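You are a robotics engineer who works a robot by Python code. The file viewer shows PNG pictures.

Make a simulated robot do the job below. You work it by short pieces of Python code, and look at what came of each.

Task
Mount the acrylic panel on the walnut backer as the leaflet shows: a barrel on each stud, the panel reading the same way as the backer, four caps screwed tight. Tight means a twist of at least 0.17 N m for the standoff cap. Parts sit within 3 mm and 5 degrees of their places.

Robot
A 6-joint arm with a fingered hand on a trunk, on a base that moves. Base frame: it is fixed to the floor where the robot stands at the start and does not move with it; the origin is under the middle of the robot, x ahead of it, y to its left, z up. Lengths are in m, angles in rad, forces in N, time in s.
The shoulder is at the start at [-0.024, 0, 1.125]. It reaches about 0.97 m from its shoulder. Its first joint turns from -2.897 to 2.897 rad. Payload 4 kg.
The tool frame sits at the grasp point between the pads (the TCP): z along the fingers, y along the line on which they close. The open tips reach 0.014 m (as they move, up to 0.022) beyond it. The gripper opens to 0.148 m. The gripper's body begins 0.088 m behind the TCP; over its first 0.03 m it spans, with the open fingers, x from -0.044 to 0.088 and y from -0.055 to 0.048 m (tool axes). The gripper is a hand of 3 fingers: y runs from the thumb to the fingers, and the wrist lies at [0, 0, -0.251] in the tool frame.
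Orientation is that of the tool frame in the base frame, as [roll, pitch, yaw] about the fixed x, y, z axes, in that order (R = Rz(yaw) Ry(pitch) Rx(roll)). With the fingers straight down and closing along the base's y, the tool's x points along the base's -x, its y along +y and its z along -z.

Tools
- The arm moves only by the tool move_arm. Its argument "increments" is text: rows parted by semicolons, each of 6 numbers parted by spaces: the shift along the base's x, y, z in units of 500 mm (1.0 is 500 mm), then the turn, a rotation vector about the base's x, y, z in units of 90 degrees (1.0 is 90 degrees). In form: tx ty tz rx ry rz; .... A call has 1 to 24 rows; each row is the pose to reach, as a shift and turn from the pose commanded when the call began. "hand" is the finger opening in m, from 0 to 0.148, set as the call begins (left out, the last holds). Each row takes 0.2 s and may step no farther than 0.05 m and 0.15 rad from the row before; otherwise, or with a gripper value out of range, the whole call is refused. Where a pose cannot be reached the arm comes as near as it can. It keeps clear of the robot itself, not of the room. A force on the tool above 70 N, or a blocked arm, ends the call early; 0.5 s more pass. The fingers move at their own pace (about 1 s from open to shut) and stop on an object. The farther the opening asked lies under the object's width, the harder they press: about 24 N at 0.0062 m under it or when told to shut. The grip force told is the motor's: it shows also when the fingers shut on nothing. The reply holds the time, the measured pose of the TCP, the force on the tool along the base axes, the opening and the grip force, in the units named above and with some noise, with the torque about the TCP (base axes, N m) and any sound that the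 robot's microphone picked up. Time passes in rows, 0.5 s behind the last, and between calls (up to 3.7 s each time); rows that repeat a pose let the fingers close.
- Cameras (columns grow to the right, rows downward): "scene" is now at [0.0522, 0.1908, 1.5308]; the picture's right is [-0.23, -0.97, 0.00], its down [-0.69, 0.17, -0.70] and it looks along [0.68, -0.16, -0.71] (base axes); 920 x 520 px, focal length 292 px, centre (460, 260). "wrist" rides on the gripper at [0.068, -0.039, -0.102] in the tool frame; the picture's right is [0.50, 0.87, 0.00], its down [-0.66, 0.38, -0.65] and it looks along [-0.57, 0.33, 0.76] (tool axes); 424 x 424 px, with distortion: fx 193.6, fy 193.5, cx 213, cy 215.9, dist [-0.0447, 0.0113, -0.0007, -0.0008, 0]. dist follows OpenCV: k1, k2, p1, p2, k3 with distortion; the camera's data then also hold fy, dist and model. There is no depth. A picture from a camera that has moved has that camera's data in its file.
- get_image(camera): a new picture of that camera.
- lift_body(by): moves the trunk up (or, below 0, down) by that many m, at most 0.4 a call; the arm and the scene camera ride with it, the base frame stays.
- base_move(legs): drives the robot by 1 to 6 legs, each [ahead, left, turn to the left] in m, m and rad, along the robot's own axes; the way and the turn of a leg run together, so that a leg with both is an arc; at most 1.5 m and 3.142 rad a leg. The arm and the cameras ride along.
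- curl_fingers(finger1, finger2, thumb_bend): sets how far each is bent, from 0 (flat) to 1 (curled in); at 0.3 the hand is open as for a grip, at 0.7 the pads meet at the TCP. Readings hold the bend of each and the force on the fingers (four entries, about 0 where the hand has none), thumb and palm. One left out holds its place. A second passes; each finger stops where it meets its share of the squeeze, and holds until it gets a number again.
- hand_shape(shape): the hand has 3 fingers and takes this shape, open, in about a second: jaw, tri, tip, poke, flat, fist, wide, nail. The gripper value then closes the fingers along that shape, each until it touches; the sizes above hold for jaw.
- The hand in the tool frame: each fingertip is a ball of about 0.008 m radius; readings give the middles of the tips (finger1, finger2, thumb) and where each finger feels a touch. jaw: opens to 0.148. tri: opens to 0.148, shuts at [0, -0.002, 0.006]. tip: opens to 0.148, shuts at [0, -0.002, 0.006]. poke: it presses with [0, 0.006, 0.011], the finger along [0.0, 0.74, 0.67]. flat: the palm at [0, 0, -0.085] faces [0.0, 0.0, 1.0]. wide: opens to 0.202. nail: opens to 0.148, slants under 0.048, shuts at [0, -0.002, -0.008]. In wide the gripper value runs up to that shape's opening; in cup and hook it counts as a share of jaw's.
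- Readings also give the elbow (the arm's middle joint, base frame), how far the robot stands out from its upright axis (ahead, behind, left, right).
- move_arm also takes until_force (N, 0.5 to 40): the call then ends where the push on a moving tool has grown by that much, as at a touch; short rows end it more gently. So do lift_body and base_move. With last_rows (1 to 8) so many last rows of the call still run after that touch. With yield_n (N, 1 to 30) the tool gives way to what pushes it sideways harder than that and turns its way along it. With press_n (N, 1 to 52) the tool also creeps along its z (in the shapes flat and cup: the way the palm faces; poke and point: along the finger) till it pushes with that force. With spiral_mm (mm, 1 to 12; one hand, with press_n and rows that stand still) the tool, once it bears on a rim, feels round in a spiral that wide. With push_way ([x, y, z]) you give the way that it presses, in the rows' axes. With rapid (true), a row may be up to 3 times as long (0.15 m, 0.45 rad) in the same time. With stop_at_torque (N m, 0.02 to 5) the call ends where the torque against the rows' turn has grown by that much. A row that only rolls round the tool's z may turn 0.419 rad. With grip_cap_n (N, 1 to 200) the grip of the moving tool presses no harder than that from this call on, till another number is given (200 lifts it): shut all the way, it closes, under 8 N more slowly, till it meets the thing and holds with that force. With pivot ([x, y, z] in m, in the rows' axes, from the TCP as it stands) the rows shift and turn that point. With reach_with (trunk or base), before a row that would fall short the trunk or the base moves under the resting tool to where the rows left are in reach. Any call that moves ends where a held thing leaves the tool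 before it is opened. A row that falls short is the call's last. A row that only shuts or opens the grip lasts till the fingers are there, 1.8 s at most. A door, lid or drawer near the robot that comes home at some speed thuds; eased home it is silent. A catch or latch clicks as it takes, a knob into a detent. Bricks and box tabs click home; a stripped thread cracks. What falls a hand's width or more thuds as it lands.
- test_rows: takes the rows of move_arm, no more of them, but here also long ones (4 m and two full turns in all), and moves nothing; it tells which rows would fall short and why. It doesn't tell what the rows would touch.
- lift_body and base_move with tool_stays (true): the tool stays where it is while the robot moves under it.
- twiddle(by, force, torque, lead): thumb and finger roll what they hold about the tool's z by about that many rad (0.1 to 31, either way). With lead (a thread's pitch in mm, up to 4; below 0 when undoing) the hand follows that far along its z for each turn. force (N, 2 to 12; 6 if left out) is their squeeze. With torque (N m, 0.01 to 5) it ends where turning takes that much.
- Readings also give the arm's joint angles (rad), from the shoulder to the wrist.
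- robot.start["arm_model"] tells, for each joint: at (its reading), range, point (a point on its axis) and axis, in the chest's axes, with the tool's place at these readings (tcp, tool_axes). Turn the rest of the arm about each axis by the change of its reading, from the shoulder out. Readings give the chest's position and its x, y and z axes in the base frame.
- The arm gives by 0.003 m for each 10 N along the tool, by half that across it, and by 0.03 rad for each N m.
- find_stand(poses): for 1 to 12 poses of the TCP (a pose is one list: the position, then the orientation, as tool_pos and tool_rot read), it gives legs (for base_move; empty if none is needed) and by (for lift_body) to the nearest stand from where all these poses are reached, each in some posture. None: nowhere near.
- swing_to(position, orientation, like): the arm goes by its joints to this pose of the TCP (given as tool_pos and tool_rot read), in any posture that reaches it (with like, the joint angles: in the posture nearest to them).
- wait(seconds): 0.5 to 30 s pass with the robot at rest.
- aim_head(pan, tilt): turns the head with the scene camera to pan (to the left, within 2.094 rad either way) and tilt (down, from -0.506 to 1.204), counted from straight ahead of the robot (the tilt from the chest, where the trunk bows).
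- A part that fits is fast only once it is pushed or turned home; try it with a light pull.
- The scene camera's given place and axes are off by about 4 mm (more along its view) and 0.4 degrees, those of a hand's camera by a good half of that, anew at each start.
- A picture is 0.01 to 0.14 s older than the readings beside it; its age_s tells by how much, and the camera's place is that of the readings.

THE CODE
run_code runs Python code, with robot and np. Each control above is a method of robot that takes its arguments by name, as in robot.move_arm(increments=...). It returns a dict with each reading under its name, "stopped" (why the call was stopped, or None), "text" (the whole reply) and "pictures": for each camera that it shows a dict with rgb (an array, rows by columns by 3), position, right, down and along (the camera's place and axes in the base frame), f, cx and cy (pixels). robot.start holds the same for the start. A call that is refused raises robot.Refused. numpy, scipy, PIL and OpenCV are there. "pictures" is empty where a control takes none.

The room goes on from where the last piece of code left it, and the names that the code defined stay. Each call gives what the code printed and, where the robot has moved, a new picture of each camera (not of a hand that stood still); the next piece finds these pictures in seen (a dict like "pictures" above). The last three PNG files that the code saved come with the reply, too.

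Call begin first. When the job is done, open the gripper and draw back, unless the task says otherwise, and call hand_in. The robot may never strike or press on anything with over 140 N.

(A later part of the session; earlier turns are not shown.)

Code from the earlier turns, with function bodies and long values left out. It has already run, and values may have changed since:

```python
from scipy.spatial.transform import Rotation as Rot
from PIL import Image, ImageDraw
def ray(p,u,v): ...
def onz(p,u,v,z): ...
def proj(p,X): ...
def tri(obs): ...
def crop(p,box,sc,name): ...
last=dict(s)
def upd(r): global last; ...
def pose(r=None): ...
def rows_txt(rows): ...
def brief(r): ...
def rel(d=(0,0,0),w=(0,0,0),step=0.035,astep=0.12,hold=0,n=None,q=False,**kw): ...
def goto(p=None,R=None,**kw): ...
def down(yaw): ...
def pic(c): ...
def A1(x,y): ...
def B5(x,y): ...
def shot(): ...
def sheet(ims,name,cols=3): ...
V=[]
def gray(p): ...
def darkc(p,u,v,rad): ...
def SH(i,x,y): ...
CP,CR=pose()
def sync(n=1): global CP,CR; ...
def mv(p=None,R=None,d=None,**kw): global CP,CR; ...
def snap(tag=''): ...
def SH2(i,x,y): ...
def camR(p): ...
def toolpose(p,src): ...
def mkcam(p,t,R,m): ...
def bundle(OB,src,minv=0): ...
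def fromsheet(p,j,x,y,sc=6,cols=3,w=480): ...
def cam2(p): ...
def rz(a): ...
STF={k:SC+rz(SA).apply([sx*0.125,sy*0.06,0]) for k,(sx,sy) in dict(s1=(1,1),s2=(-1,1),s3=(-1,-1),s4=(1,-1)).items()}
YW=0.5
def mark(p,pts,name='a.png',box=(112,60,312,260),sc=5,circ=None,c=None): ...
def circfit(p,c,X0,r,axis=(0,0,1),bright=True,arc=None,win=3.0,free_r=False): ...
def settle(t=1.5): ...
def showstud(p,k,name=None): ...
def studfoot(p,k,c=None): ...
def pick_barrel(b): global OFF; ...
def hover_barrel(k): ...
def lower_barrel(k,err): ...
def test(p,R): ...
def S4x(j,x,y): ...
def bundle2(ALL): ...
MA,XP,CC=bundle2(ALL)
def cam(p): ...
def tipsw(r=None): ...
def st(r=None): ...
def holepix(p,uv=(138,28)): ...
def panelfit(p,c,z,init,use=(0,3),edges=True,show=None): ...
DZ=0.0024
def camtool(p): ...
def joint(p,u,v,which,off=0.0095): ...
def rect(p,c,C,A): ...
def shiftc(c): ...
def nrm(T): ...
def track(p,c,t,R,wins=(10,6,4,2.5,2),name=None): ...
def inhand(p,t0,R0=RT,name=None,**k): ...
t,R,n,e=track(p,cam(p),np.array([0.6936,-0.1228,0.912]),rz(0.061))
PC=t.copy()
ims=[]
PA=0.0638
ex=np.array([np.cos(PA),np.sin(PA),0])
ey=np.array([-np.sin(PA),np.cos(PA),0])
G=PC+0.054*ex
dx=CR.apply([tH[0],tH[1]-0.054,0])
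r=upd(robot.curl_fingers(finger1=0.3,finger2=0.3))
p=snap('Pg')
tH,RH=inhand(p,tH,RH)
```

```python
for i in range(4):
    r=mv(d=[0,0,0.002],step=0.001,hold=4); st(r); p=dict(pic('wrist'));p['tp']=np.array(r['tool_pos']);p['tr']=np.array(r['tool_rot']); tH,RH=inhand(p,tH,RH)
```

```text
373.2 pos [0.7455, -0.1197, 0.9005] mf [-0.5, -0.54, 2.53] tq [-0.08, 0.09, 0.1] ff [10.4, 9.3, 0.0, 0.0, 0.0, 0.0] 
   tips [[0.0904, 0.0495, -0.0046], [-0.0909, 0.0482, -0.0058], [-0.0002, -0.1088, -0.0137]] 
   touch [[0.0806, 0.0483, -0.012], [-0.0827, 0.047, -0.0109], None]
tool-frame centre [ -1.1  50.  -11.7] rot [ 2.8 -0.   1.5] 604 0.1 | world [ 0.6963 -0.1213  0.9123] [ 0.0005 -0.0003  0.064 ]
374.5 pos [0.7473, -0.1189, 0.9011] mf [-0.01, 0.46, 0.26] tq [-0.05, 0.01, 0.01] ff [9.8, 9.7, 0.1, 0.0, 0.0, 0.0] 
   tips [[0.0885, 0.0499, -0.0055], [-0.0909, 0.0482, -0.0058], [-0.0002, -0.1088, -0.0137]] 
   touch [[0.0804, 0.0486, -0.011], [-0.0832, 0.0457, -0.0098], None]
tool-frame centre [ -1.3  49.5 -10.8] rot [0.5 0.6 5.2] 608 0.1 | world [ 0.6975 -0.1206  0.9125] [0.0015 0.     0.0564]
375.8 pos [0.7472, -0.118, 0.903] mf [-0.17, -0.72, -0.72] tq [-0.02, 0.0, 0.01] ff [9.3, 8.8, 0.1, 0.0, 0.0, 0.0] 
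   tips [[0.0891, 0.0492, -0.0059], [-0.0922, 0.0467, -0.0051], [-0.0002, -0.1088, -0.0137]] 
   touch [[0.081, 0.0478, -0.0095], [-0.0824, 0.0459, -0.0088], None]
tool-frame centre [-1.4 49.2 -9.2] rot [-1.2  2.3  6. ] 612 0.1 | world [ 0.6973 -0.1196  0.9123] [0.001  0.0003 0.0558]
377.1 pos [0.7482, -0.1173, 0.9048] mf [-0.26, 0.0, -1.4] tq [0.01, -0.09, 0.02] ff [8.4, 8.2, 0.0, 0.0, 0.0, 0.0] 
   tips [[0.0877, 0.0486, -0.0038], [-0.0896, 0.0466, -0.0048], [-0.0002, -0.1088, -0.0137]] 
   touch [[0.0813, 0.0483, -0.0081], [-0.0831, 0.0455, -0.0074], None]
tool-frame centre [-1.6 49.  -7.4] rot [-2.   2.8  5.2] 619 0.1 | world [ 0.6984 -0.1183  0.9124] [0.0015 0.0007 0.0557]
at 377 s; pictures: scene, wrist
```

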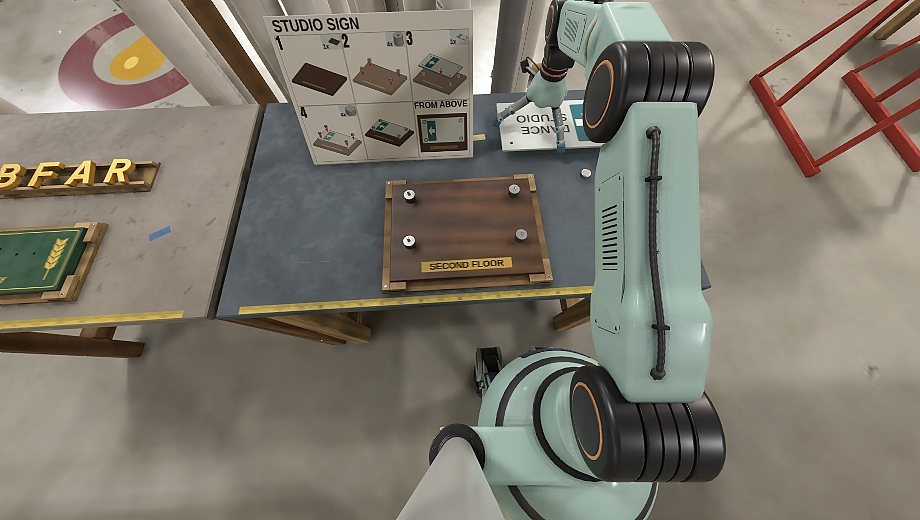

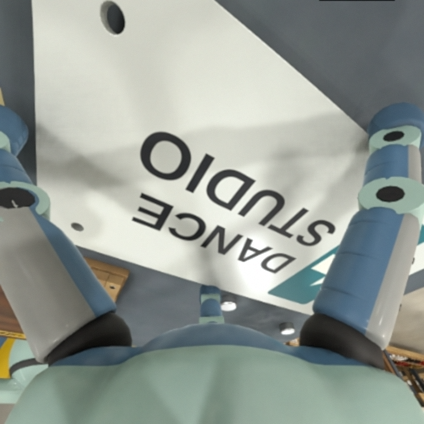

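```python
def look(r):
    global tH,RH
    p=dict(pic('wrist'));p['tp']=np.array(r['tool_pos']);p['tr']=np.array(r['tool_rot']); tH,RH=inhand(p,tH,RH); return p
for i in range(3):
    r=mv(d=[0,0,0.0015],step=0.001,hold=5); st(r); p=look(r)
for a,b in [((1,395,136),(1,389,194))]:
    d_=joint(p,*a[1:],1); m_=joint(p,*b[1:],1); t=r['fingertips'][0]; tip=np.array([np.hypot(t[0],t[1]),t[2]]); print(np.degrees(np.arctan2(*(tip-d_))),np.degrees(np.arctan2(*(d_-m_))))
```

```text
378.6 pos [0.746, -0.1174, 0.9066] mf [-0.46, 0.1, -1.48] tq [0.02, -0.08, -0.02] ff [7.9, 7.7, 0.0, 0.1, 0.0, 0.1] 
   tips [[0.0866, 0.0491, -0.004], [-0.0896, 0.0466, -0.0048], [-0.0002, -0.1088, -0.0137]] 
   touch [[0.0801, 0.0489, -0.0059], [-0.0845, 0.0456, -0.0049], None]
tool-frame centre [-1.7 48.9 -5.9] rot [-2.1  2.9  5.2] 627 0.1 | world [ 0.6969 -0.1189  0.9124] [0.0007 0.0011 0.0557]
380.1 pos [0.7476, -0.1174, 0.908] mf [-0.12, -0.02, -1.54] tq [-0.01, -0.06, 0.03] ff [7.3, 7.4, 0.1, 0.0, 0.1, 0.0] 
   tips [[0.0869, 0.0491, -0.0031], [-0.0883, 0.0471, -0.0054], [-0.0002, -0.1088, -0.0137]] 
   touch [[0.0802, 0.0479, -0.005], [-0.0836, 0.0465, -0.0042], None]
tool-frame centre [-1.9 48.6 -4.4] rot [-2.3  2.9  5.6] 637 0.1 | world [ 0.6983 -0.1182  0.9119] [0.001  0.0018 0.0552]
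381.6 pos [0.747, -0.1185, 0.9087] mf [0.26, -0.34, -1.5] tq [0.0, -0.08, 0.03] ff [7.3, 7.0, 0.0, 0.0, 0.1, 0.1] 
   tips [[0.0869, 0.0491, -0.0031], [-0.0885, 0.0466, -0.0037], [-0.0002, -0.1088, -0.0137]] 
   touch [[0.08, 0.0479, -0.004], [-0.0838, 0.0455, -0.0033], None]
tool-frame centre [-1.8 48.6 -3.6] rot [-2.3  2.9  6.1] 638 0.1 | world [ 0.6975 -0.1195  0.9125] [0.0013 0.001  0.0544]
26.818465666770617 32.33884323464558
at 382 s; pictures: scene, wrist
```

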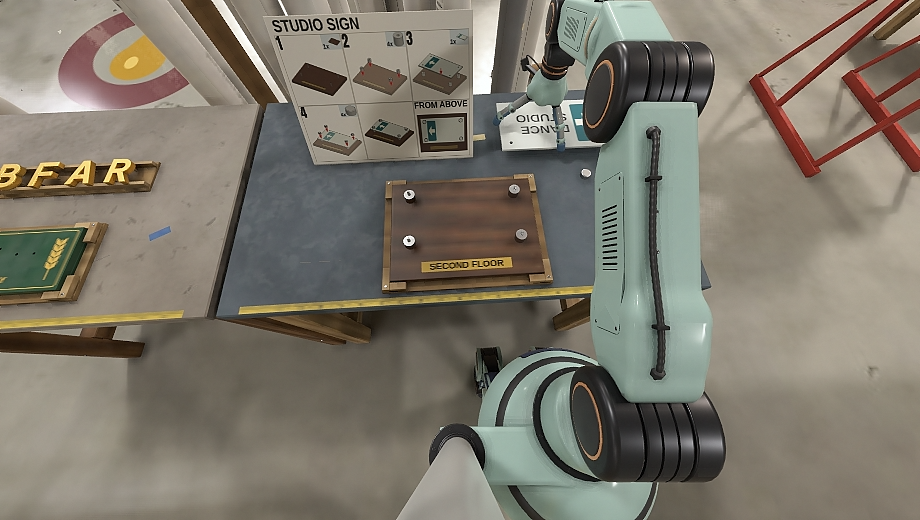

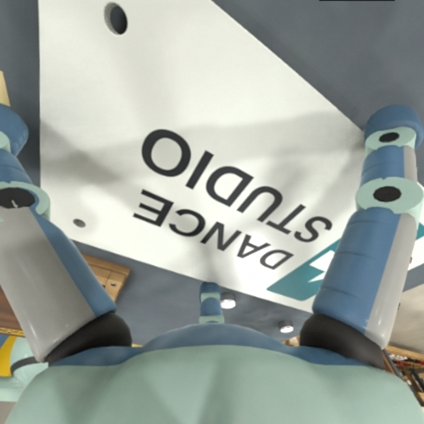

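```python
r=upd(robot.curl_fingers(finger1=0.05,finger2=0.05)); st(r)
mv(d=[0,0,0.035],step=0.006)
upd(robot.hand_shape(shape='jaw')); r=upd(robot.hand_shape(shape='wide')); st(r); settle(0.5)
p=snap('P'); t,R,n,e=track(p,cam(p),np.array([0.6975,-0.1195,0.9123]),rz(0.0544)); print(t,R.as_euler('xyz'),n,e); PC=t.copy();PA=R.as_euler('xyz')[2]
def approach_top(zg,yoff=0.054,sgn=1):
    global tH,RH,ex,ey
    ex=np.array([np.cos(PA),np.sin(PA),0]);ey=np.array([-np.sin(PA),np.cos(PA),0])
    G=PC+yoff*ex
    mv([G[0],G[1],PC[2]+0.003],down(-np.pi/2+PA),step=0.015); settle(1.5)
    p=snap('P'); tH,RH=inhand(p,[0,yoff,0.003])
    dx=CR.apply([tH[0],tH[1]-yoff,0])
    r=mv([CP[0]+dx[0],CP[1]+dx[1],zg],step=0.003,until_force=3,hold=2); settle(0.7)
    p=snap('P'); tH,RH=inhand(p,[0,yoff,zg-PC[2]]); st()
approach_top(0.898)
r=mv(d=[0,0,0],hand=0.16,grip_cap_n=22,hold=6); st(r); look(r)
st(settle(2.0)); print(last['gripper_force']); p=look(last)
```

```text
382.6 pos [0.747, -0.1183, 0.9092] mf [0.13, -0.08, -0.41] tq [0.01, -0.01, -0.01] ff [0.0, 0.0, 0.0, 0.1, 0.1, 0.1] 
   tips [[0.0961, 0.0546, -0.0116], [-0.0965, 0.055, -0.0119], [-0.0002, -0.1088, -0.0137]] 
   touch None
386.0 pos [0.7449, -0.1185, 0.9467] mf None tq [0.04, -0.01, 0.0] ff [0.1, 0.0, 0.1, 0.0, 0.0, 0.0] 
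   tips [[0.095, 0.0545, -0.0109], [-0.0941, 0.0542, -0.0109], [0.0007, -0.109, -0.0127]] 
   touch None
70 read-cmd [-2.1  0.4  1.2] [ 5.   0.9 -3. ] cam-cmd [-0.6  0.3  0.1]
[ 0.6972016  -0.11941869  0.91321836] [0.00244    0.00013706 0.05457717] 795 0.09965905106093263
71 read-cmd [-1.6  0.7 -1.8] [ 4.   0.8 -2.8] cam-cmd [-1.2 -0.7 -1.2]
tool-frame centre [ 1.3 52.9  2.7] rot [-0.5  4.2 -3.1] 668 0.1 | world [ 0.6969 -0.1202  0.912 ] [-0.0008  0.0007  0.0545]
72 read-cmd [-0.2  0.1 -0.7] [ 2.   0.7 -2.8] cam-cmd [ 0.9 -1.2 -0.1]
tool-frame centre [ -0.4  54.8 -14.3] rot [-0.1  3.4 -2.9] 583 0.1 | world [ 0.6978 -0.1204  0.912 ] [-0.0006  0.001   0.0539]
393.0 pos [0.7521, -0.1176, 0.8973] mf [0.01, 0.07, 0.16] tq [0.0, 0.01, -0.04] ff [0.1, 0.0, 0.0, 0.0, 0.0, 0.0] 
   tips [[0.094, 0.0551, -0.0106], [-0.0957, 0.0558, -0.0105], [0.0, -0.1075, -0.0134]] 
   touch None
395.3 pos [0.7527, -0.1164, 0.9027] mf [2.05, 0.06, 5.19] tq [0.05, 0.31, -0.03] ff [19.6, 19.7, 0.1, 0.0, 13.7, 0.1] 
   tips [[0.0877, 0.0493, -0.0054], [-0.0892, 0.0486, -0.0062], [-0.0007, -0.0961, -0.0056]] 
   touch [[0.0808, 0.0481, -0.0101], [-0.0829, 0.0484, -0.0094], [-0.0002, -0.0905, -0.0107]]
tool-frame centre [ -0.9  59.5 -10.1] rot [ 8.7  3.6 -0.5] 589 0.1 | world [ 0.6939 -0.1193  0.9128] [ 0.0002 -0.0002  0.0529]
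397.3 pos [0.7525, -0.1163, 0.9026] mf [2.85, 0.31, 6.86] tq [0.08, 0.45, -0.02] ff [21.2, 21.6, 0.1, 0.0, 8.9, 0.0] 
   tips [[0.0877, 0.0493, -0.0054], [-0.0892, 0.0496, -0.0061], [-0.0009, -0.0969, -0.0052]] 
   touch [[0.0815, 0.0483, -0.0099], [-0.0825, 0.0485, -0.01], [0.0004, -0.0911, -0.0091]]
21.9
tool-frame centre [ -0.8  59.5 -10. ] rot [11.7  3.8 -1.2] 589 0.1 | world [ 0.6938 -0.1191  0.913 ] [0.0003 0.0004 0.0511]
at 397 s; pictures: scene, wrist
```

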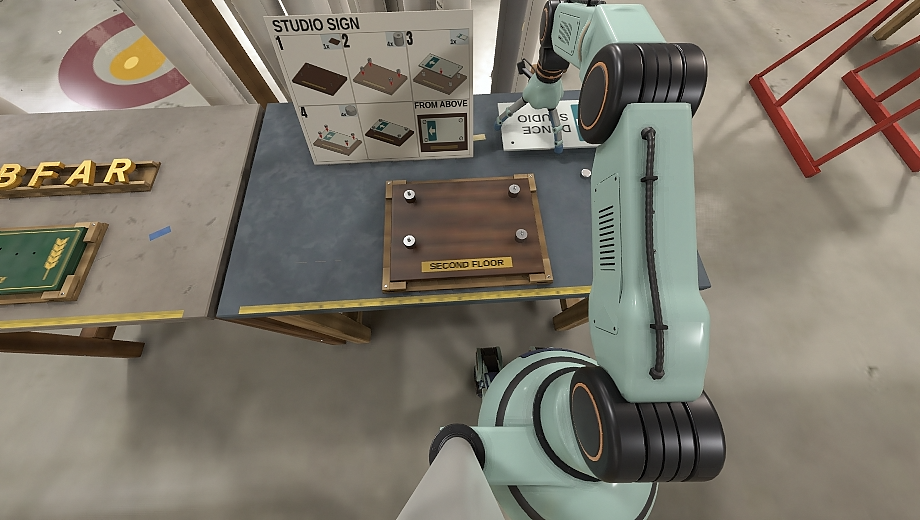

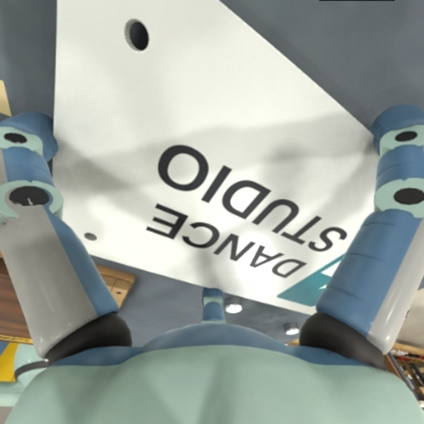

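```python
for i in range(6):
    r=mv(d=[0,0,0.003],R=Rot.from_rotvec(0.005*ey)*CR,step=0.0015,hold=4); st(r); p=look(r)
    if tH[2]>-0.003: break
```

```text
399.0 pos [0.7525, -0.117, 0.9025] mf [1.64, -0.3, 2.27] tq [0.16, 0.38, -0.02] ff [22.1, 22.4, 0.0, 0.1, 5.8, 0.0] 
   tips [[0.0872, 0.0496, -0.006], [-0.0892, 0.0496, -0.0061], [-0.0001, -0.0965, -0.0062]] 
   touch [[0.0807, 0.0489, -0.0086], [-0.0835, 0.0488, -0.0096], [-0.001, -0.0907, -0.0103]]
tool-frame centre [-0.8 59.3 -9.4] rot [13.6  1.1 -0.6] 590 0.1 | world [ 0.693  -0.1191  0.9131] [0.0005 0.0004 0.053 ]
400.7 pos [0.7513, -0.1181, 0.904] mf [-0.16, 0.03, -0.46] tq [0.11, 0.19, 0.01] ff [22.4, 22.7, 0.0, 0.0, 4.7, 0.0] 
   tips [[0.0869, 0.0498, -0.0063], [-0.0884, 0.0494, -0.0061], [-0.0001, -0.0965, -0.0062]] 
   touch [[0.0807, 0.0487, -0.0088], [-0.0822, 0.0499, -0.0081], [-0.0007, -0.0907, -0.0097]]
tool-frame centre [-0.7 59.4 -8.7] rot [20.3  4.2 -1.2] 594 0.1 | world [ 0.6929 -0.1206  0.9129] [ 0.0007 -0.0087  0.0527]
402.4 pos [0.7511, -0.117, 0.9058] mf [0.12, -0.21, -0.8] tq [0.06, 0.15, 0.02] ff [21.6, 22.0, 0.1, 0.0, 3.4, 0.1] 
   tips [[0.0869, 0.0485, -0.0051], [-0.0883, 0.0491, -0.006], [0.0004, -0.0984, -0.0056]] 
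   touch [[0.0818, 0.0489, -0.0062], [-0.0815, 0.0493, -0.0069], [0.0003, -0.0916, -0.0091]]
tool-frame centre [-0.5 59.4 -5.9] rot [33.2  1.1 -1.2] 609 0.1 | world [ 0.6925 -0.1195  0.913 ] [-0.0001 -0.0097  0.0534]
404.1 pos [0.7513, -0.1155, 0.9092] mf [0.12, 0.14, -0.95] tq [0.07, 0.16, 0.02] ff [20.6, 21.4, 0.0, 0.0, 3.3, 0.0] 
   tips [[0.0869, 0.0485, -0.0051], [-0.0868, 0.0495, -0.0053], [0.0001, -0.0971, -0.0052]] 
   touch [[0.0822, 0.0493, -0.0048], [-0.0819, 0.0494, -0.0044], [0.0001, -0.0906, -0.0096]]
tool-frame centre [-0.2 59.5 -4.1] rot [44.2  1.6 -1.9] 619 0.1 | world [ 0.6918 -0.1187  0.9146] [-0.     -0.0231  0.0531]
405.8 pos [0.7521, -0.116, 0.923] mf [1.42, -3.47, 19.37] tq [0.66, -0.53, 0.06] ff [0.0, 9.3, 0.1, 0.1, 11.2, 0.0] 
   tips [[0.0665, 0.0396, 0.0072], [-0.0681, 0.0423, 0.0053], [-0.0003, -0.0837, 0.0054]] 
   touch [None, [-0.0731, 0.041, 0.0113], [0.0, -0.0839, 0.0094]]
tool-frame centre [-10.7  60.5  -3.9] rot [ 9.00e-01  1.04e+02 -1.00e-01] 253 0.49 | world [ 0.6911 -0.109   0.928 ] [-0.0937  0.0123  0.0566]
407.2 pos [0.7513, -0.1171, 0.9216] mf [-2.05, -1.34, 12.07] tq [0.25, -0.56, 0.03] ff [0.0, 3.4, 0.0, 0.1, 8.3, 0.0] 
   tips [[0.0759, 0.0427, 0.0026], [-0.0741, 0.0434, 0.0026], [0.0002, -0.0863, 0.0028]] 
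   touch [None, [-0.0735, 0.0431, 0.0087], [-0.0001, -0.0873, 0.0079]]
tool-frame centre [-11.   58.8  -6.6] rot [-4.2 92.6  2.4] 243 0.5 | world [ 0.6919 -0.1088  0.9284] [-0.0968  0.015   0.0505]
at 407 s; pictures: scene, wrist
```

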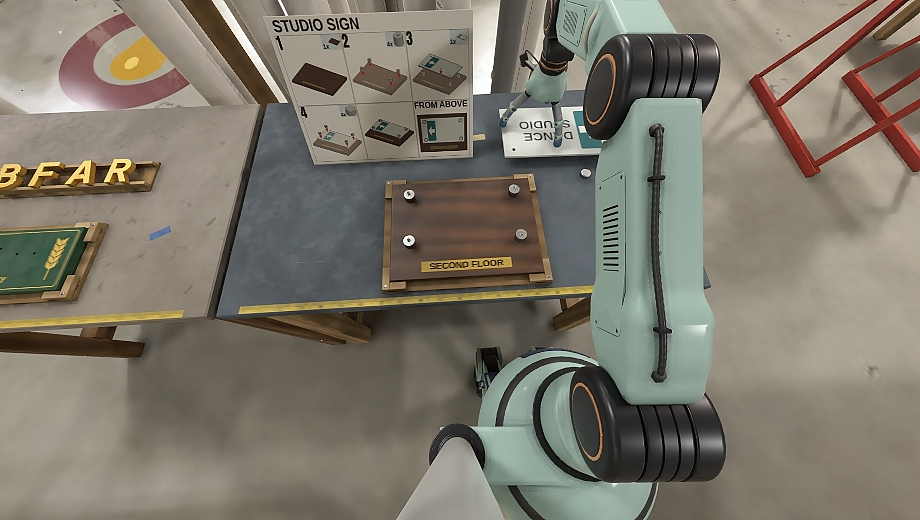

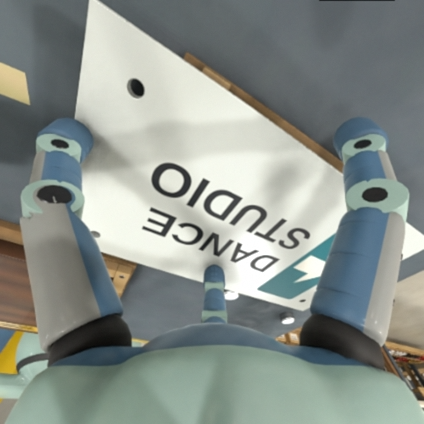

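```python
r=mv(d=[0,0,0.02],step=0.002,hold=1); st(r)
mv(d=[0,0,0.05],R=down(-np.pi/2+0.055))
upd(robot.hand_shape(shape='jaw')); settle(1)
p=snap('P'); 
c=cam(p)
for y0 in (-0.11,-0.10,-0.09):
    t,R,n,e=track(p,c,np.array([0.692,y0,0.9123]),rz(0.054)); print(t,R.as_euler('xyz'),n,e)
Image.fromarray(p['rgb']).resize((1272,1272),Image.BICUBIC).save('a.png')
```

```text
{'t': 408.6, 'tool_pos': [0.7518, -0.1172, 0.9236], 'tool_rot': [3.122, -0.005, -1.515], 'wrist_force': [0.5, -0.3, -0.7], 'wrist_torque': [0.03, 0.0, 0.01], 'finger_gap': 0.158, 'gripper_force': 0.1, 'stopped': 'stopped in row 5: the held thing left the tool; the commanded pose is now the measured one'}
   ["joints allow a turn about the tool's z of: [1.396, -4.538]", 'stopped in row 5: the held thing left the tool; the commanded pose is now the measured one']
408.6 pos [0.7518, -0.1172, 0.9236] mf None tq [0.03, 0.0, 0.01] ff [0.0, 0.0, 0.1, 0.0, 0.0, 0.0] 
   tips [[0.0762, 0.0454, 0.0035], [-0.0769, 0.0444, 0.0036], [0.0002, -0.0895, 0.0024]] 
   touch None
73 read-cmd [ 0.6 -0.1 -0.1] [ 0.9  2.6 -0.2] cam-cmd [ 1.7 -0.2 -1.2]
[ 0.69172414 -0.09595582  0.91194752] [ 0.00082524 -0.00238656  0.03945189] 900 0.09805163683319802
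[ 0.6917243  -0.09595363  0.91194663] [ 0.00076191 -0.00236485  0.0394299 ] 900 0.09868895692194816
[ 0.69172345 -0.09595273  0.91194553] [ 0.00079261 -0.00235444  0.03943595] 900 0.09830140943136653
at 412 s; pictures: scene, wrist, a.png
```

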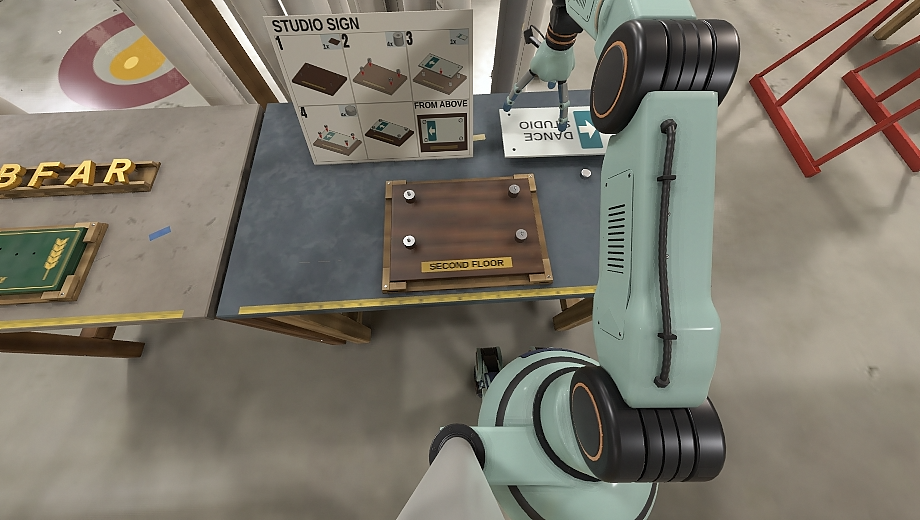

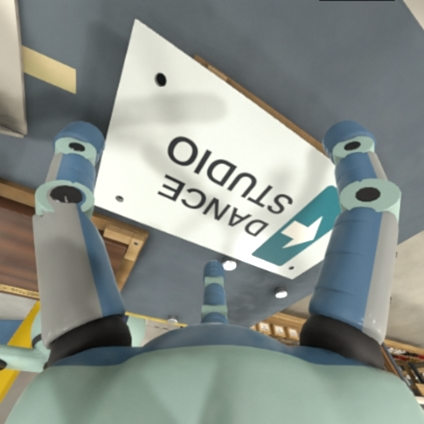

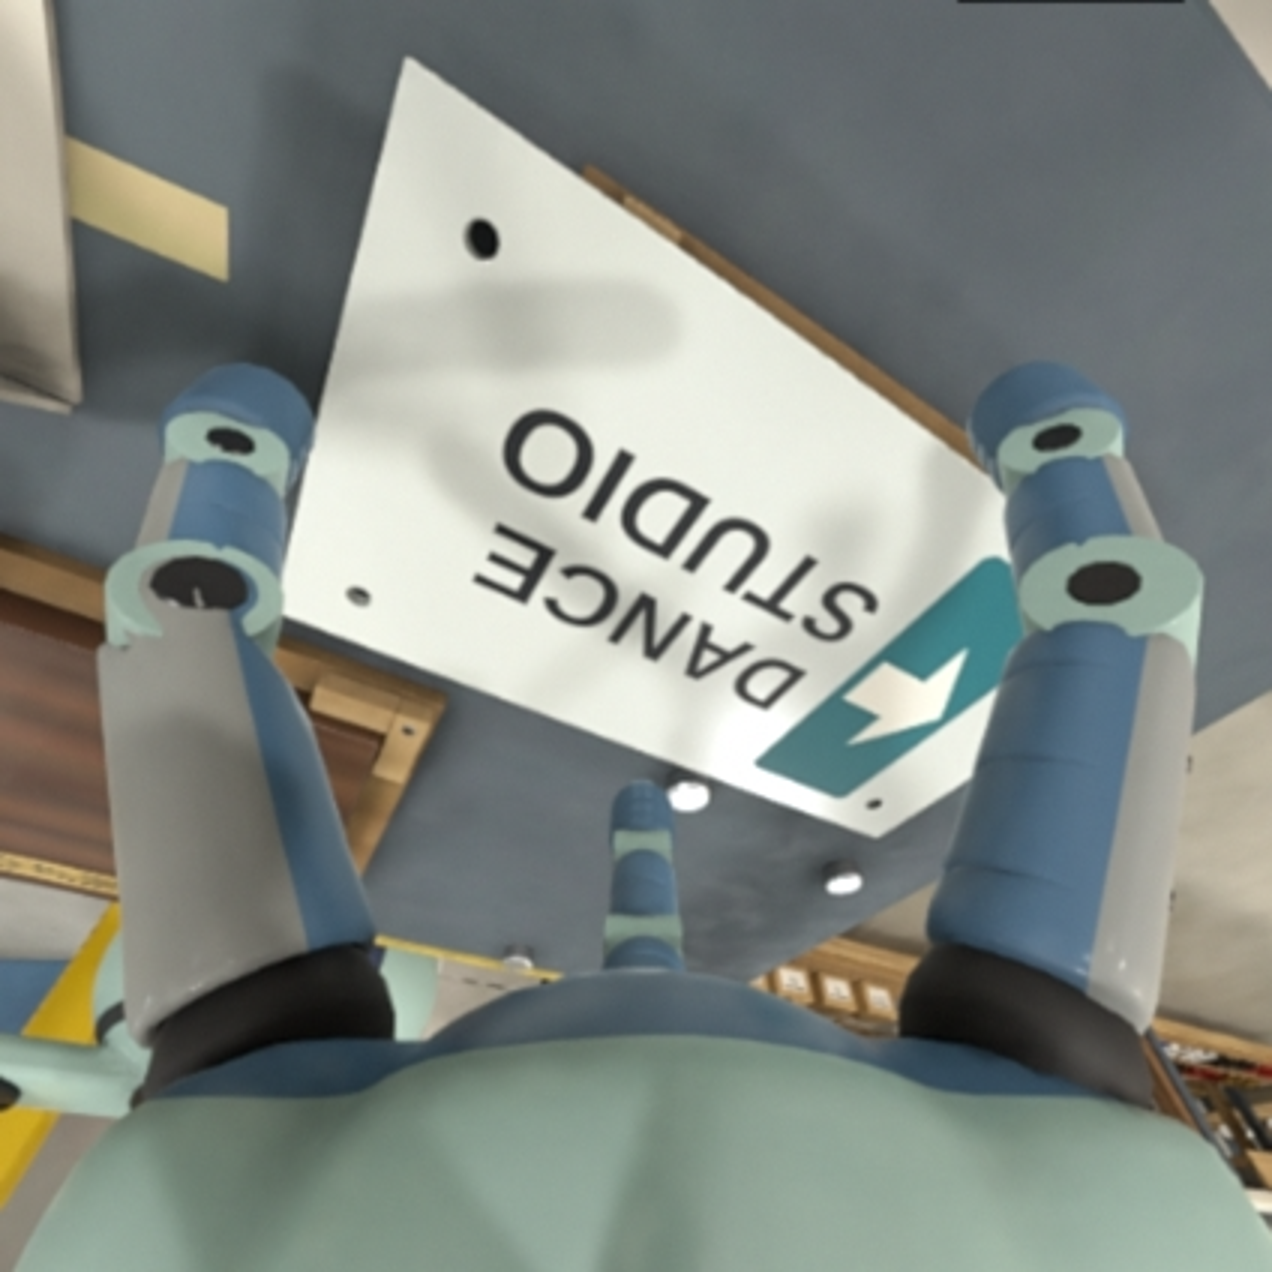

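```python
PC=t.copy();PA=0.0394
CURL=ims[:12]
def J(rgb,u,v,which,off,rad):
    p={'rgb':np.array(rgb)}; u,v=darkc(p,u,v,rad)
    rd=np.array([0.866,0.5,0]) if which==1 else np.array([0,-1.,0]); n=np.array([0.5,-0.866,0]) if which==1 else np.array([1.,0,0])
    o,d=ray(camtool(V[2]),u,v); t=(off-o@n)/(d@n); X=o+t*d; return np.array([X@rd,X[2]])
def L(j,x,y): return (x-(j%4)*424,y-(j//4)*424)
TH=[(0,(128,167),(69,194),(0.0502,0.0072)),(1,(585,183),(522,197),(0.0268,0.0058)),(2,(1041,195),(988,206),(0.0083,0.0056)),(3,(1473,202),(1418,209),(-0.0006,0.0012)),(4,(199,621),(153,636),(-0.0069,-0.0045)),(5,(637,634),(586,639),(-0.0164,-0.0184)),(6,(1070,646),(1008,641),(-0.0208,-0.0284)),(7,(1506,660),(1446,645),(-0.0262,-0.0429)),(9,(534,1010),(476,1043),(0.065,0.006))]
FI=[(0,(321,157),(364,194),(0.055,0.006)),(8,(311,1009),(352,1043),(0.0445,0.006)),(9,(714,1015),(767,1044),(0.036,0.006)),(10,(1123,1022),(1174,1045),(0.0262,0.006)),(11,(1532,1028),(1577,1050),(0.0178,0.006))]
for off in (0.0095,):
  for nm,D,w in (('thumb',TH,0),('finger',FI,1)):
    for j,a,b,tip in D:
        d_=J(CURL[j],*L(j,*a),w,off,8);m_=J(CURL[j],*L(j,*b),w,off+0.001,13); tip=np.array(tip)
        print(nm,'tip',tip,'dip',d_.round(4),'pip',m_.round(4),'len',np.hypot(*(tip-d_)).round(4),np.hypot(*(d_-m_)).round(4),'slant',np.degrees(np.arctan2(*(tip-d_))).round(),np.degrees(np.arctan2(*(d_-m_))).round())
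```

```text
thumb tip [0.0502 0.0072] dip [ 0.0547 -0.0162] pip [ 0.0645 -0.0481] len 0.0238 0.0334 slant -11.0 -17.0
thumb tip [0.0268 0.0058] dip [ 0.037  -0.0158] pip [ 0.0558 -0.0438] len 0.0239 0.0337 slant -25.0 -34.0
thumb tip [0.0083 0.0056] dip [ 0.0198 -0.0129] pip [ 0.0414 -0.0404] len 0.0218 0.035 slant -32.0 -38.0
thumb tip [-0.0006  0.0012] dip [ 0.0131 -0.0158] pip [ 0.0383 -0.0403] len 0.0218 0.0352 slant -39.0 -46.0
thumb tip [-0.0069 -0.0045] dip [ 0.0146 -0.0139] pip [ 0.0354 -0.0403] len 0.0235 0.0335 slant -66.0 -38.0
thumb tip [-0.0164 -0.0184] dip [ 0.0056 -0.0198] pip [ 0.0317 -0.0407] len 0.022 0.0334 slant -86.0 -51.0
thumb tip [-0.0208 -0.0284] dip [ 0.0012 -0.0268] pip [ 0.0311 -0.0407] len 0.022 0.033 slant -94.0 -65.0
thumb tip [-0.0262 -0.0429] dip [-0.006  -0.0346] pip [ 0.0262 -0.0417] len 0.0218 0.033 slant -112.0 -78.0
thumb tip [0.065 0.006] dip [ 0.0639 -0.0185] pip [ 0.0687 -0.0511] len 0.0246 0.0329 slant 3.0 -8.0
finger tip [0.055 0.006] dip [ 0.0647 -0.0158] pip [ 0.0655 -0.0495] len 0.0239 0.0337 slant -24.0 -1.0
finger tip [0.0445 0.006 ] dip [ 0.0576 -0.0146] pip [ 0.0625 -0.0475] len 0.0244 0.0333 slant -32.0 -8.0
finger tip [0.036 0.006] dip [ 0.0505 -0.0127] pip [ 0.0585 -0.0455] len 0.0236 0.0338 slant -38.0 -14.0
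finger tip [0.0262 0.006 ] dip [ 0.0423 -0.0122] pip [ 0.0532 -0.0438] len 0.0243 0.0335 slant -42.0 -19.0
finger tip [0.0178 0.006 ] dip [ 0.0345 -0.0123] pip [ 0.0474 -0.0429] len 0.0247 0.0333 slant -42.0 -23.0
at 412 s; pictures: none, as the robot has not moved
```

```python
for k in STF: STF[k]=np.r_[XP[k][:2],XP[k][2]+DZ]
SC=np.mean([STF[k] for k in STF],0); d_=STF['s1']+STF['s4']-STF['s2']-STF['s3']; e_=STF['s1']+STF['s2']-STF['s3']-STF['s4']
SA=0.8*np.arctan2(d_[1],d_[0])+0.2*(np.arctan2(e_[1],e_[0])-np.pi/2); print(SC,SA)
ZT=0.880
capobs={'c1':[(6,292,324),(7,844,265),(8,1490,137),(9,360,729),(10,1080,848)],'c2':[(6,451,253),(7,1000,333),(8,1524,324),(9,180,866),(10,877,713)],
'c3':[(11,1565,822),(12,267,1518),(13,950,1557),(14,1641,1532)],'c4':[(11,1722,952),(12,509,1358),(10,923,1061)]}
CAP={}
for k,o in capobs.items():
    X,e=tri([(cam(V[i]),*SH2(i,x,y)) for i,x,y in o]); CAP[k]=X; print(k,X.round(4),e)
mv([CP[0],CP[1],0.98]); mv([*CAP['c4'][:2],0.98],down(YW),hand=0.042); mv([*CAP['c4'][:2],0.935]); settle(2)
p=snap('c4'); X=CAP['c4'].copy(); X[2]=0.892
mark(p,[X],box=(162,120,262,220),sc=8,circ=[(X,0.0115),(X-[0,0,0.012],0.0125)])
```

```text
[0.94677581 0.16833884 0.94074423] 0.058422530155433604
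c1 [0.606  0.2936 0.8894] [[-0.1, 0.1], [0.6, 0.1], [-1.6, -1.0], [1.0, 1.4], [-0.3, -0.5]]
c2 [0.4786 0.2926 0.8896] [[0.4, -0.0], [-0.1, -0.3], [-1.0, -0.4], [0.3, 0.8], [-0.4, 0.5]]
c3 [0.4814 0.0514 0.8905] [[-0.5, -0.1], [-0.3, 0.3], [-0.4, 0.1], [-0.7, -0.3]]
c4 [0.6292 0.0267 0.8887] [[-0.5, -0.8], [0.4, -0.2], [0.2, 0.5]]
74 read-cmd [0.9 1.5 2.6] [ 0.4  0.2 -5. ] cam-cmd [3.  1.3 1.3]
at 420 s; pictures: scene, wrist, a.png
```

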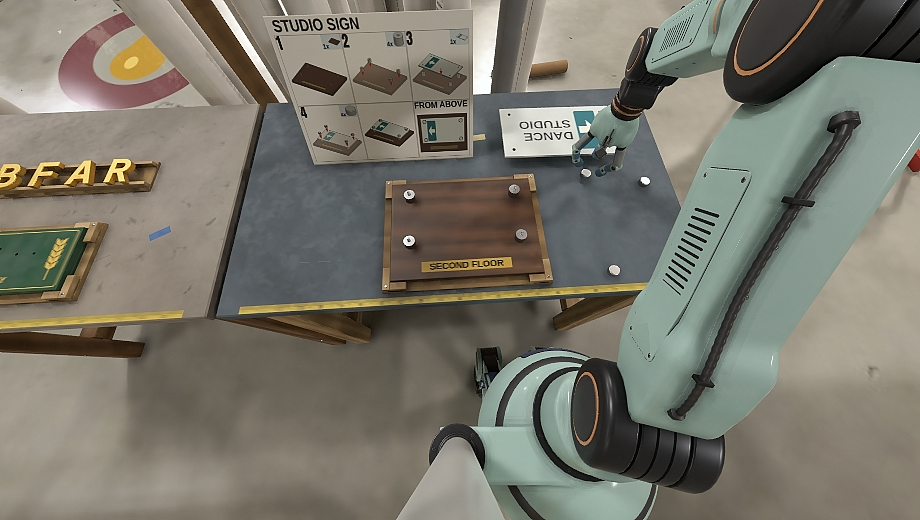

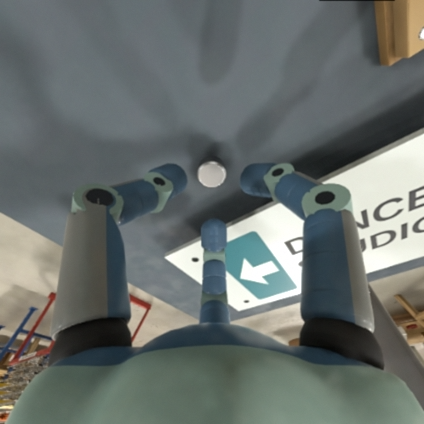

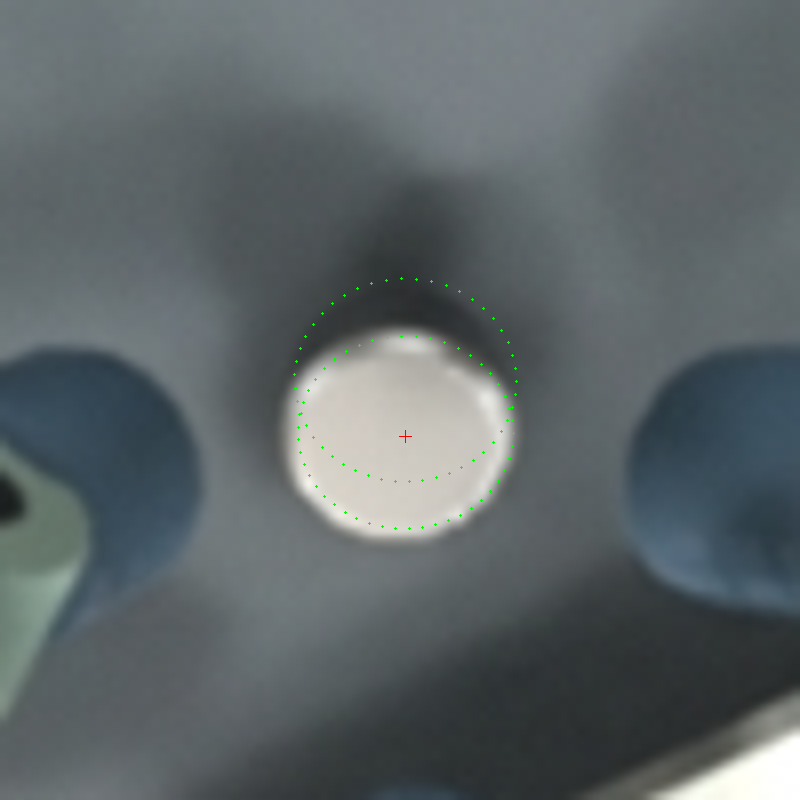

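```python
ZC=0.8895
def capfit(p,X0,z=ZC):
    X,rr,e=circfit(p,cam(p),[X0[0],X0[1],z],0.0123,win=4); return X,rr,e
X,rr,e=capfit(p,CAP['c4']); print(X,rr,e)
mv([X[0],X[1],0.935],down(0.04),hand=0.036); mv([X[0],X[1],0.908],step=0.008); settle(1)
p=snap('c4'); X,rr,e=capfit(p,X); tp,_=toolpose(p,'avg'); print(X,rr,e,X-tp)
mv(d=[X[0]-tp[0],X[1]-tp[1],-0.006],n=2)
r=mv(d=[0,0,-0.012],step=0.001,until_force=2.5); st(r)
```

```text
[0.62751536 0.02572511 0.8895    ] 0.012462208020068113 8.925865922270512e-05
75 read-cmd [ 1.2 -0.6  0.3] [ 2.6  0.1 -2. ] cam-cmd [ 1.9 -0.5  0.7]
[0.62804455 0.02608717 0.8895    ] 0.012297002500094311 0.00011945983566289016 [-0.00099103  0.00097747 -0.01889905]
{'t': 426.6, 'tool_pos': [0.6277, 0.0272, 0.8943], 'tool_rot': [-3.139, 0.0, 0.038], 'wrist_force': [0.1, -0.3, 0.5], 'wrist_torque': [0.01, 0.01, -0.06], 'finger_gap': 0.0357, 'gripper_force': 0.2, 'stopped': "stopped in row 10: the force on the tool changed by as much as was asked; the commanded pose now lies on the row's line, as far along as the tool got"}
   ['touch: [[0.0199, 0.0147, 0.0152], -, -]', "joints allow a turn about the tool's z of: [3.316, -2.618]", "stopped in row 10: the force on the tool changed by as much as was asked; the commanded pose now lies on the row's line, as far along as the tool got"]
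426.6 pos [0.6277, 0.0272, 0.8943] mf None tq [0.01, 0.01, -0.06] ff [0.4, 0.3, 0.1, 0.1, 0.0, 0.0] 
   tips [[0.0228, 0.0126, 0.0058], [-0.0232, 0.0136, 0.0055], [0.0008, -0.0251, 0.0055]] 
   touch [[0.0199, 0.0147, 0.0152], None, None]
at 427 s; pictures: scene, wrist
```

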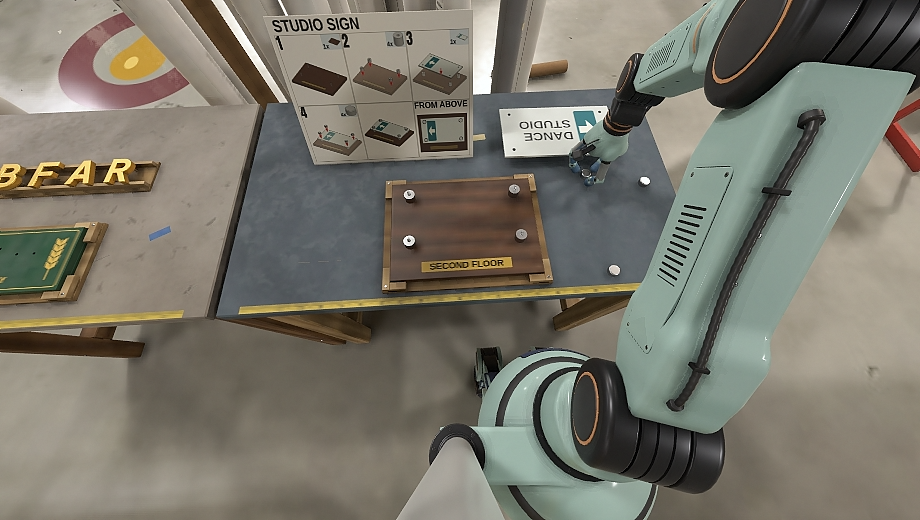

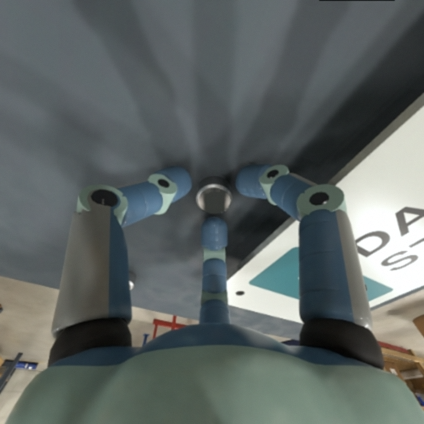

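```python
r=mv(d=[0,0,0],hand=0.0,grip_cap_n=8,hold=5); st(r)
r=mv(d=[0,0,0.008],step=0.002,hold=2); st(r)
p=snap('cap')
Xc=np.array([0,0,0.0045]); a=np.linspace(0,2*np.pi,48)
def markt(p,circ,name='a.png',box=(172,150,256,234),sc=10):
    return mark(p,[],name=name,box=box,sc=sc,circ=circ,c=camtool(p))
markt(p,[([0,0,0.0035],0.011),([0,0,0.005],0.0125),([0,0,0.0143],0.0125)])
```

```text
428.4 pos [0.6278, 0.026, 0.8951] mf [0.05, 0.05, 0.35] tq [0.0, 0.0, 0.0] ff [6.7, 6.8, 0.1, 0.0, 6.6, 0.0] 
   tips [[0.0155, 0.0092, 0.0049], [-0.0164, 0.0089, 0.0042], [-0.0002, -0.0165, 0.0053]] 
   touch [[0.0105, 0.0073, 0.0055], [-0.0106, 0.0054, 0.0049], [0.0004, -0.0117, 0.0052]]
429.7 pos [0.626, 0.0273, 0.9024] mf [0.03, -0.18, -0.02] tq [-0.01, 0.04, -0.03] ff [6.4, 7.2, 0.0, 0.1, 6.9, 0.0] 
   tips [[0.0157, 0.0098, 0.0046], [-0.017, 0.0086, 0.0048], [-0.0002, -0.0165, 0.0053]] 
   touch [[0.0109, 0.0074, 0.0053], [-0.0118, 0.0067, 0.005], [0.0, -0.0119, 0.0054]]
76 read-cmd [-1.7  0.1  0. ] [0. 0. 0.] cam-cmd [-1.5 -0.6  2.2]
at 430 s; pictures: scene, wrist, a.png
```

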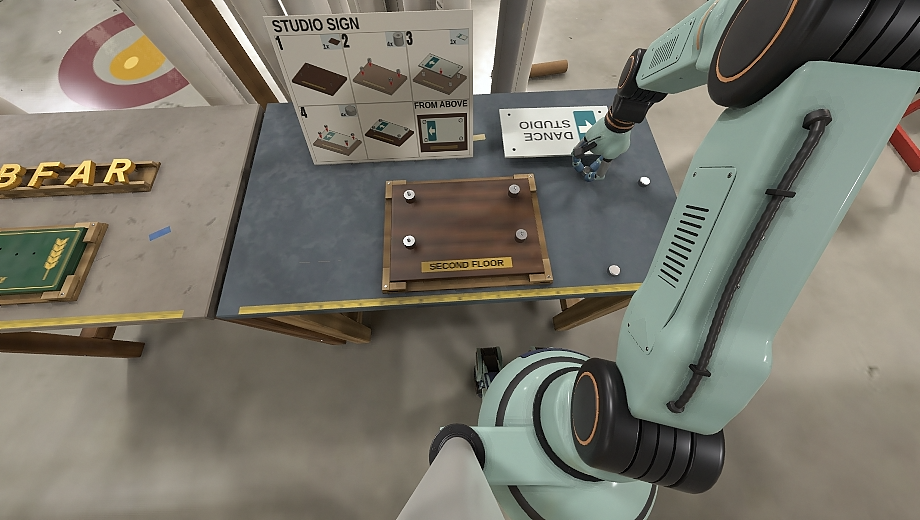

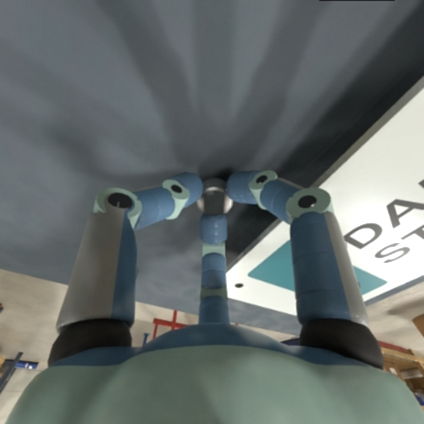

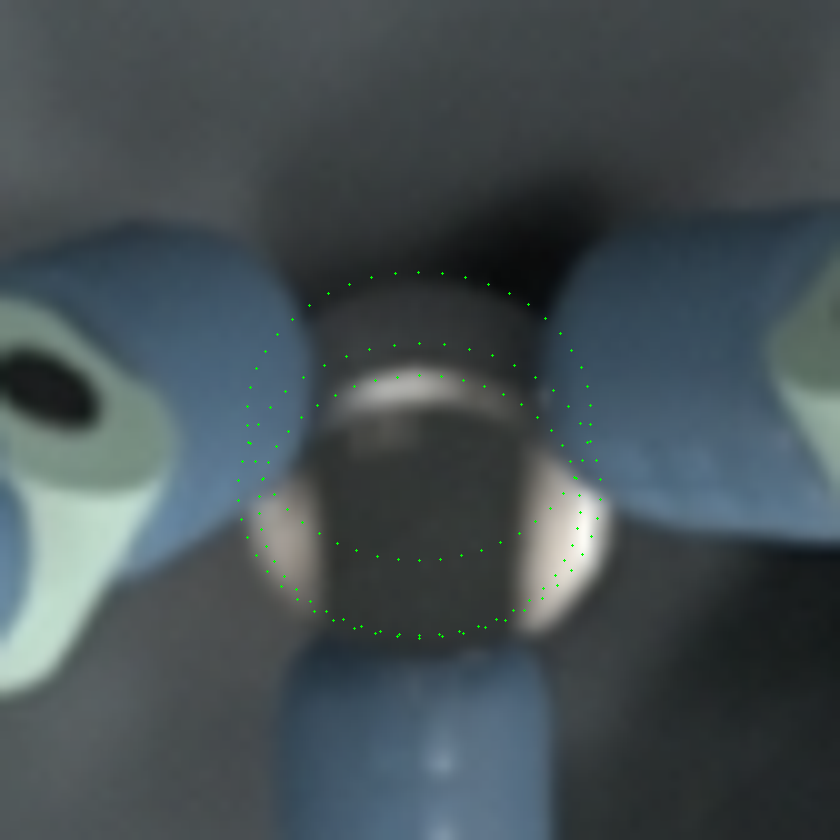

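```python
mv(d=[0,0.004,0.022],step=0.006)
mv([0.50,0.16,0.925],step=0.02); settle(1.0); p=snap('cap'); markt(p,[([0,0,0.0025],0.011),([0,0,0.0143],0.0125)])
mv([0.50,0.16,0.902],step=0.005); settle(0.5)
r=mv(d=[0,0,-0.009],step=0.001,until_force=2.0); st(r)
mv(d=[0,0,0],hand=0.036,hold=3); mv(d=[0,0,0.04],step=0.008); settle(0.5)
p=snap('c4'); X,rr,e=capfit(p,[0.50,0.16]); print(X,rr,e); CAP['c4']=X
```

```text
77 read-cmd [0.8 0.6 1.3] [0. 0. 0.] cam-cmd [1.2 0.7 2.3]
{'t': 439.6, 'tool_pos': [0.4991, 0.1601, 0.8948], 'tool_rot': [-3.139, -0.002, 0.038], 'wrist_force': [1.0, 0.1, 0.9], 'wrist_torque': [0.02, -0.04, -0.02], 'finger_gap': 0.0219, 'gripper_force': 8.1, 'stopped': "stopped in row 9: the force on the tool changed by as much as was asked; the commanded pose now lies on the row's line, as far along as the tool got"}
   ['touch: [[0.0116, 0.0072, 0.006], [-0.0118, 0.0062, 0.0052], [0.0004, -0.0106, 0.0044]]', "joints allow a turn about the tool's z of: [3.665, -2.269]", "stopped in row 9: the force on the tool changed by as much as was asked; the commanded pose now lies on the row's line, as far along as the tool got"]
439.6 pos [0.4991, 0.1601, 0.8948] mf None tq [0.02, -0.04, -0.02] ff [7.0, 7.3, 0.1, 0.0, 6.8, 0.0] 
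   tips [[0.0165, 0.0096, 0.0058], [-0.0166, 0.0085, 0.0043], [-0.0002, -0.0165, 0.0053]] 
   touch [[0.0116, 0.0072, 0.006], [-0.0118, 0.0062, 0.0052], [0.0004, -0.0106, 0.0044]]
78 read-cmd [ 0.3 -0.9  1.3] [-0.1  2.  -0. ] cam-cmd [ 1.7 -0.9  2.2]
[0.4976909  0.15816495 0.8895    ] 0.012209300078906212 0.00023657277764492848
at 444 s; pictures: scene, wrist, a.png
```

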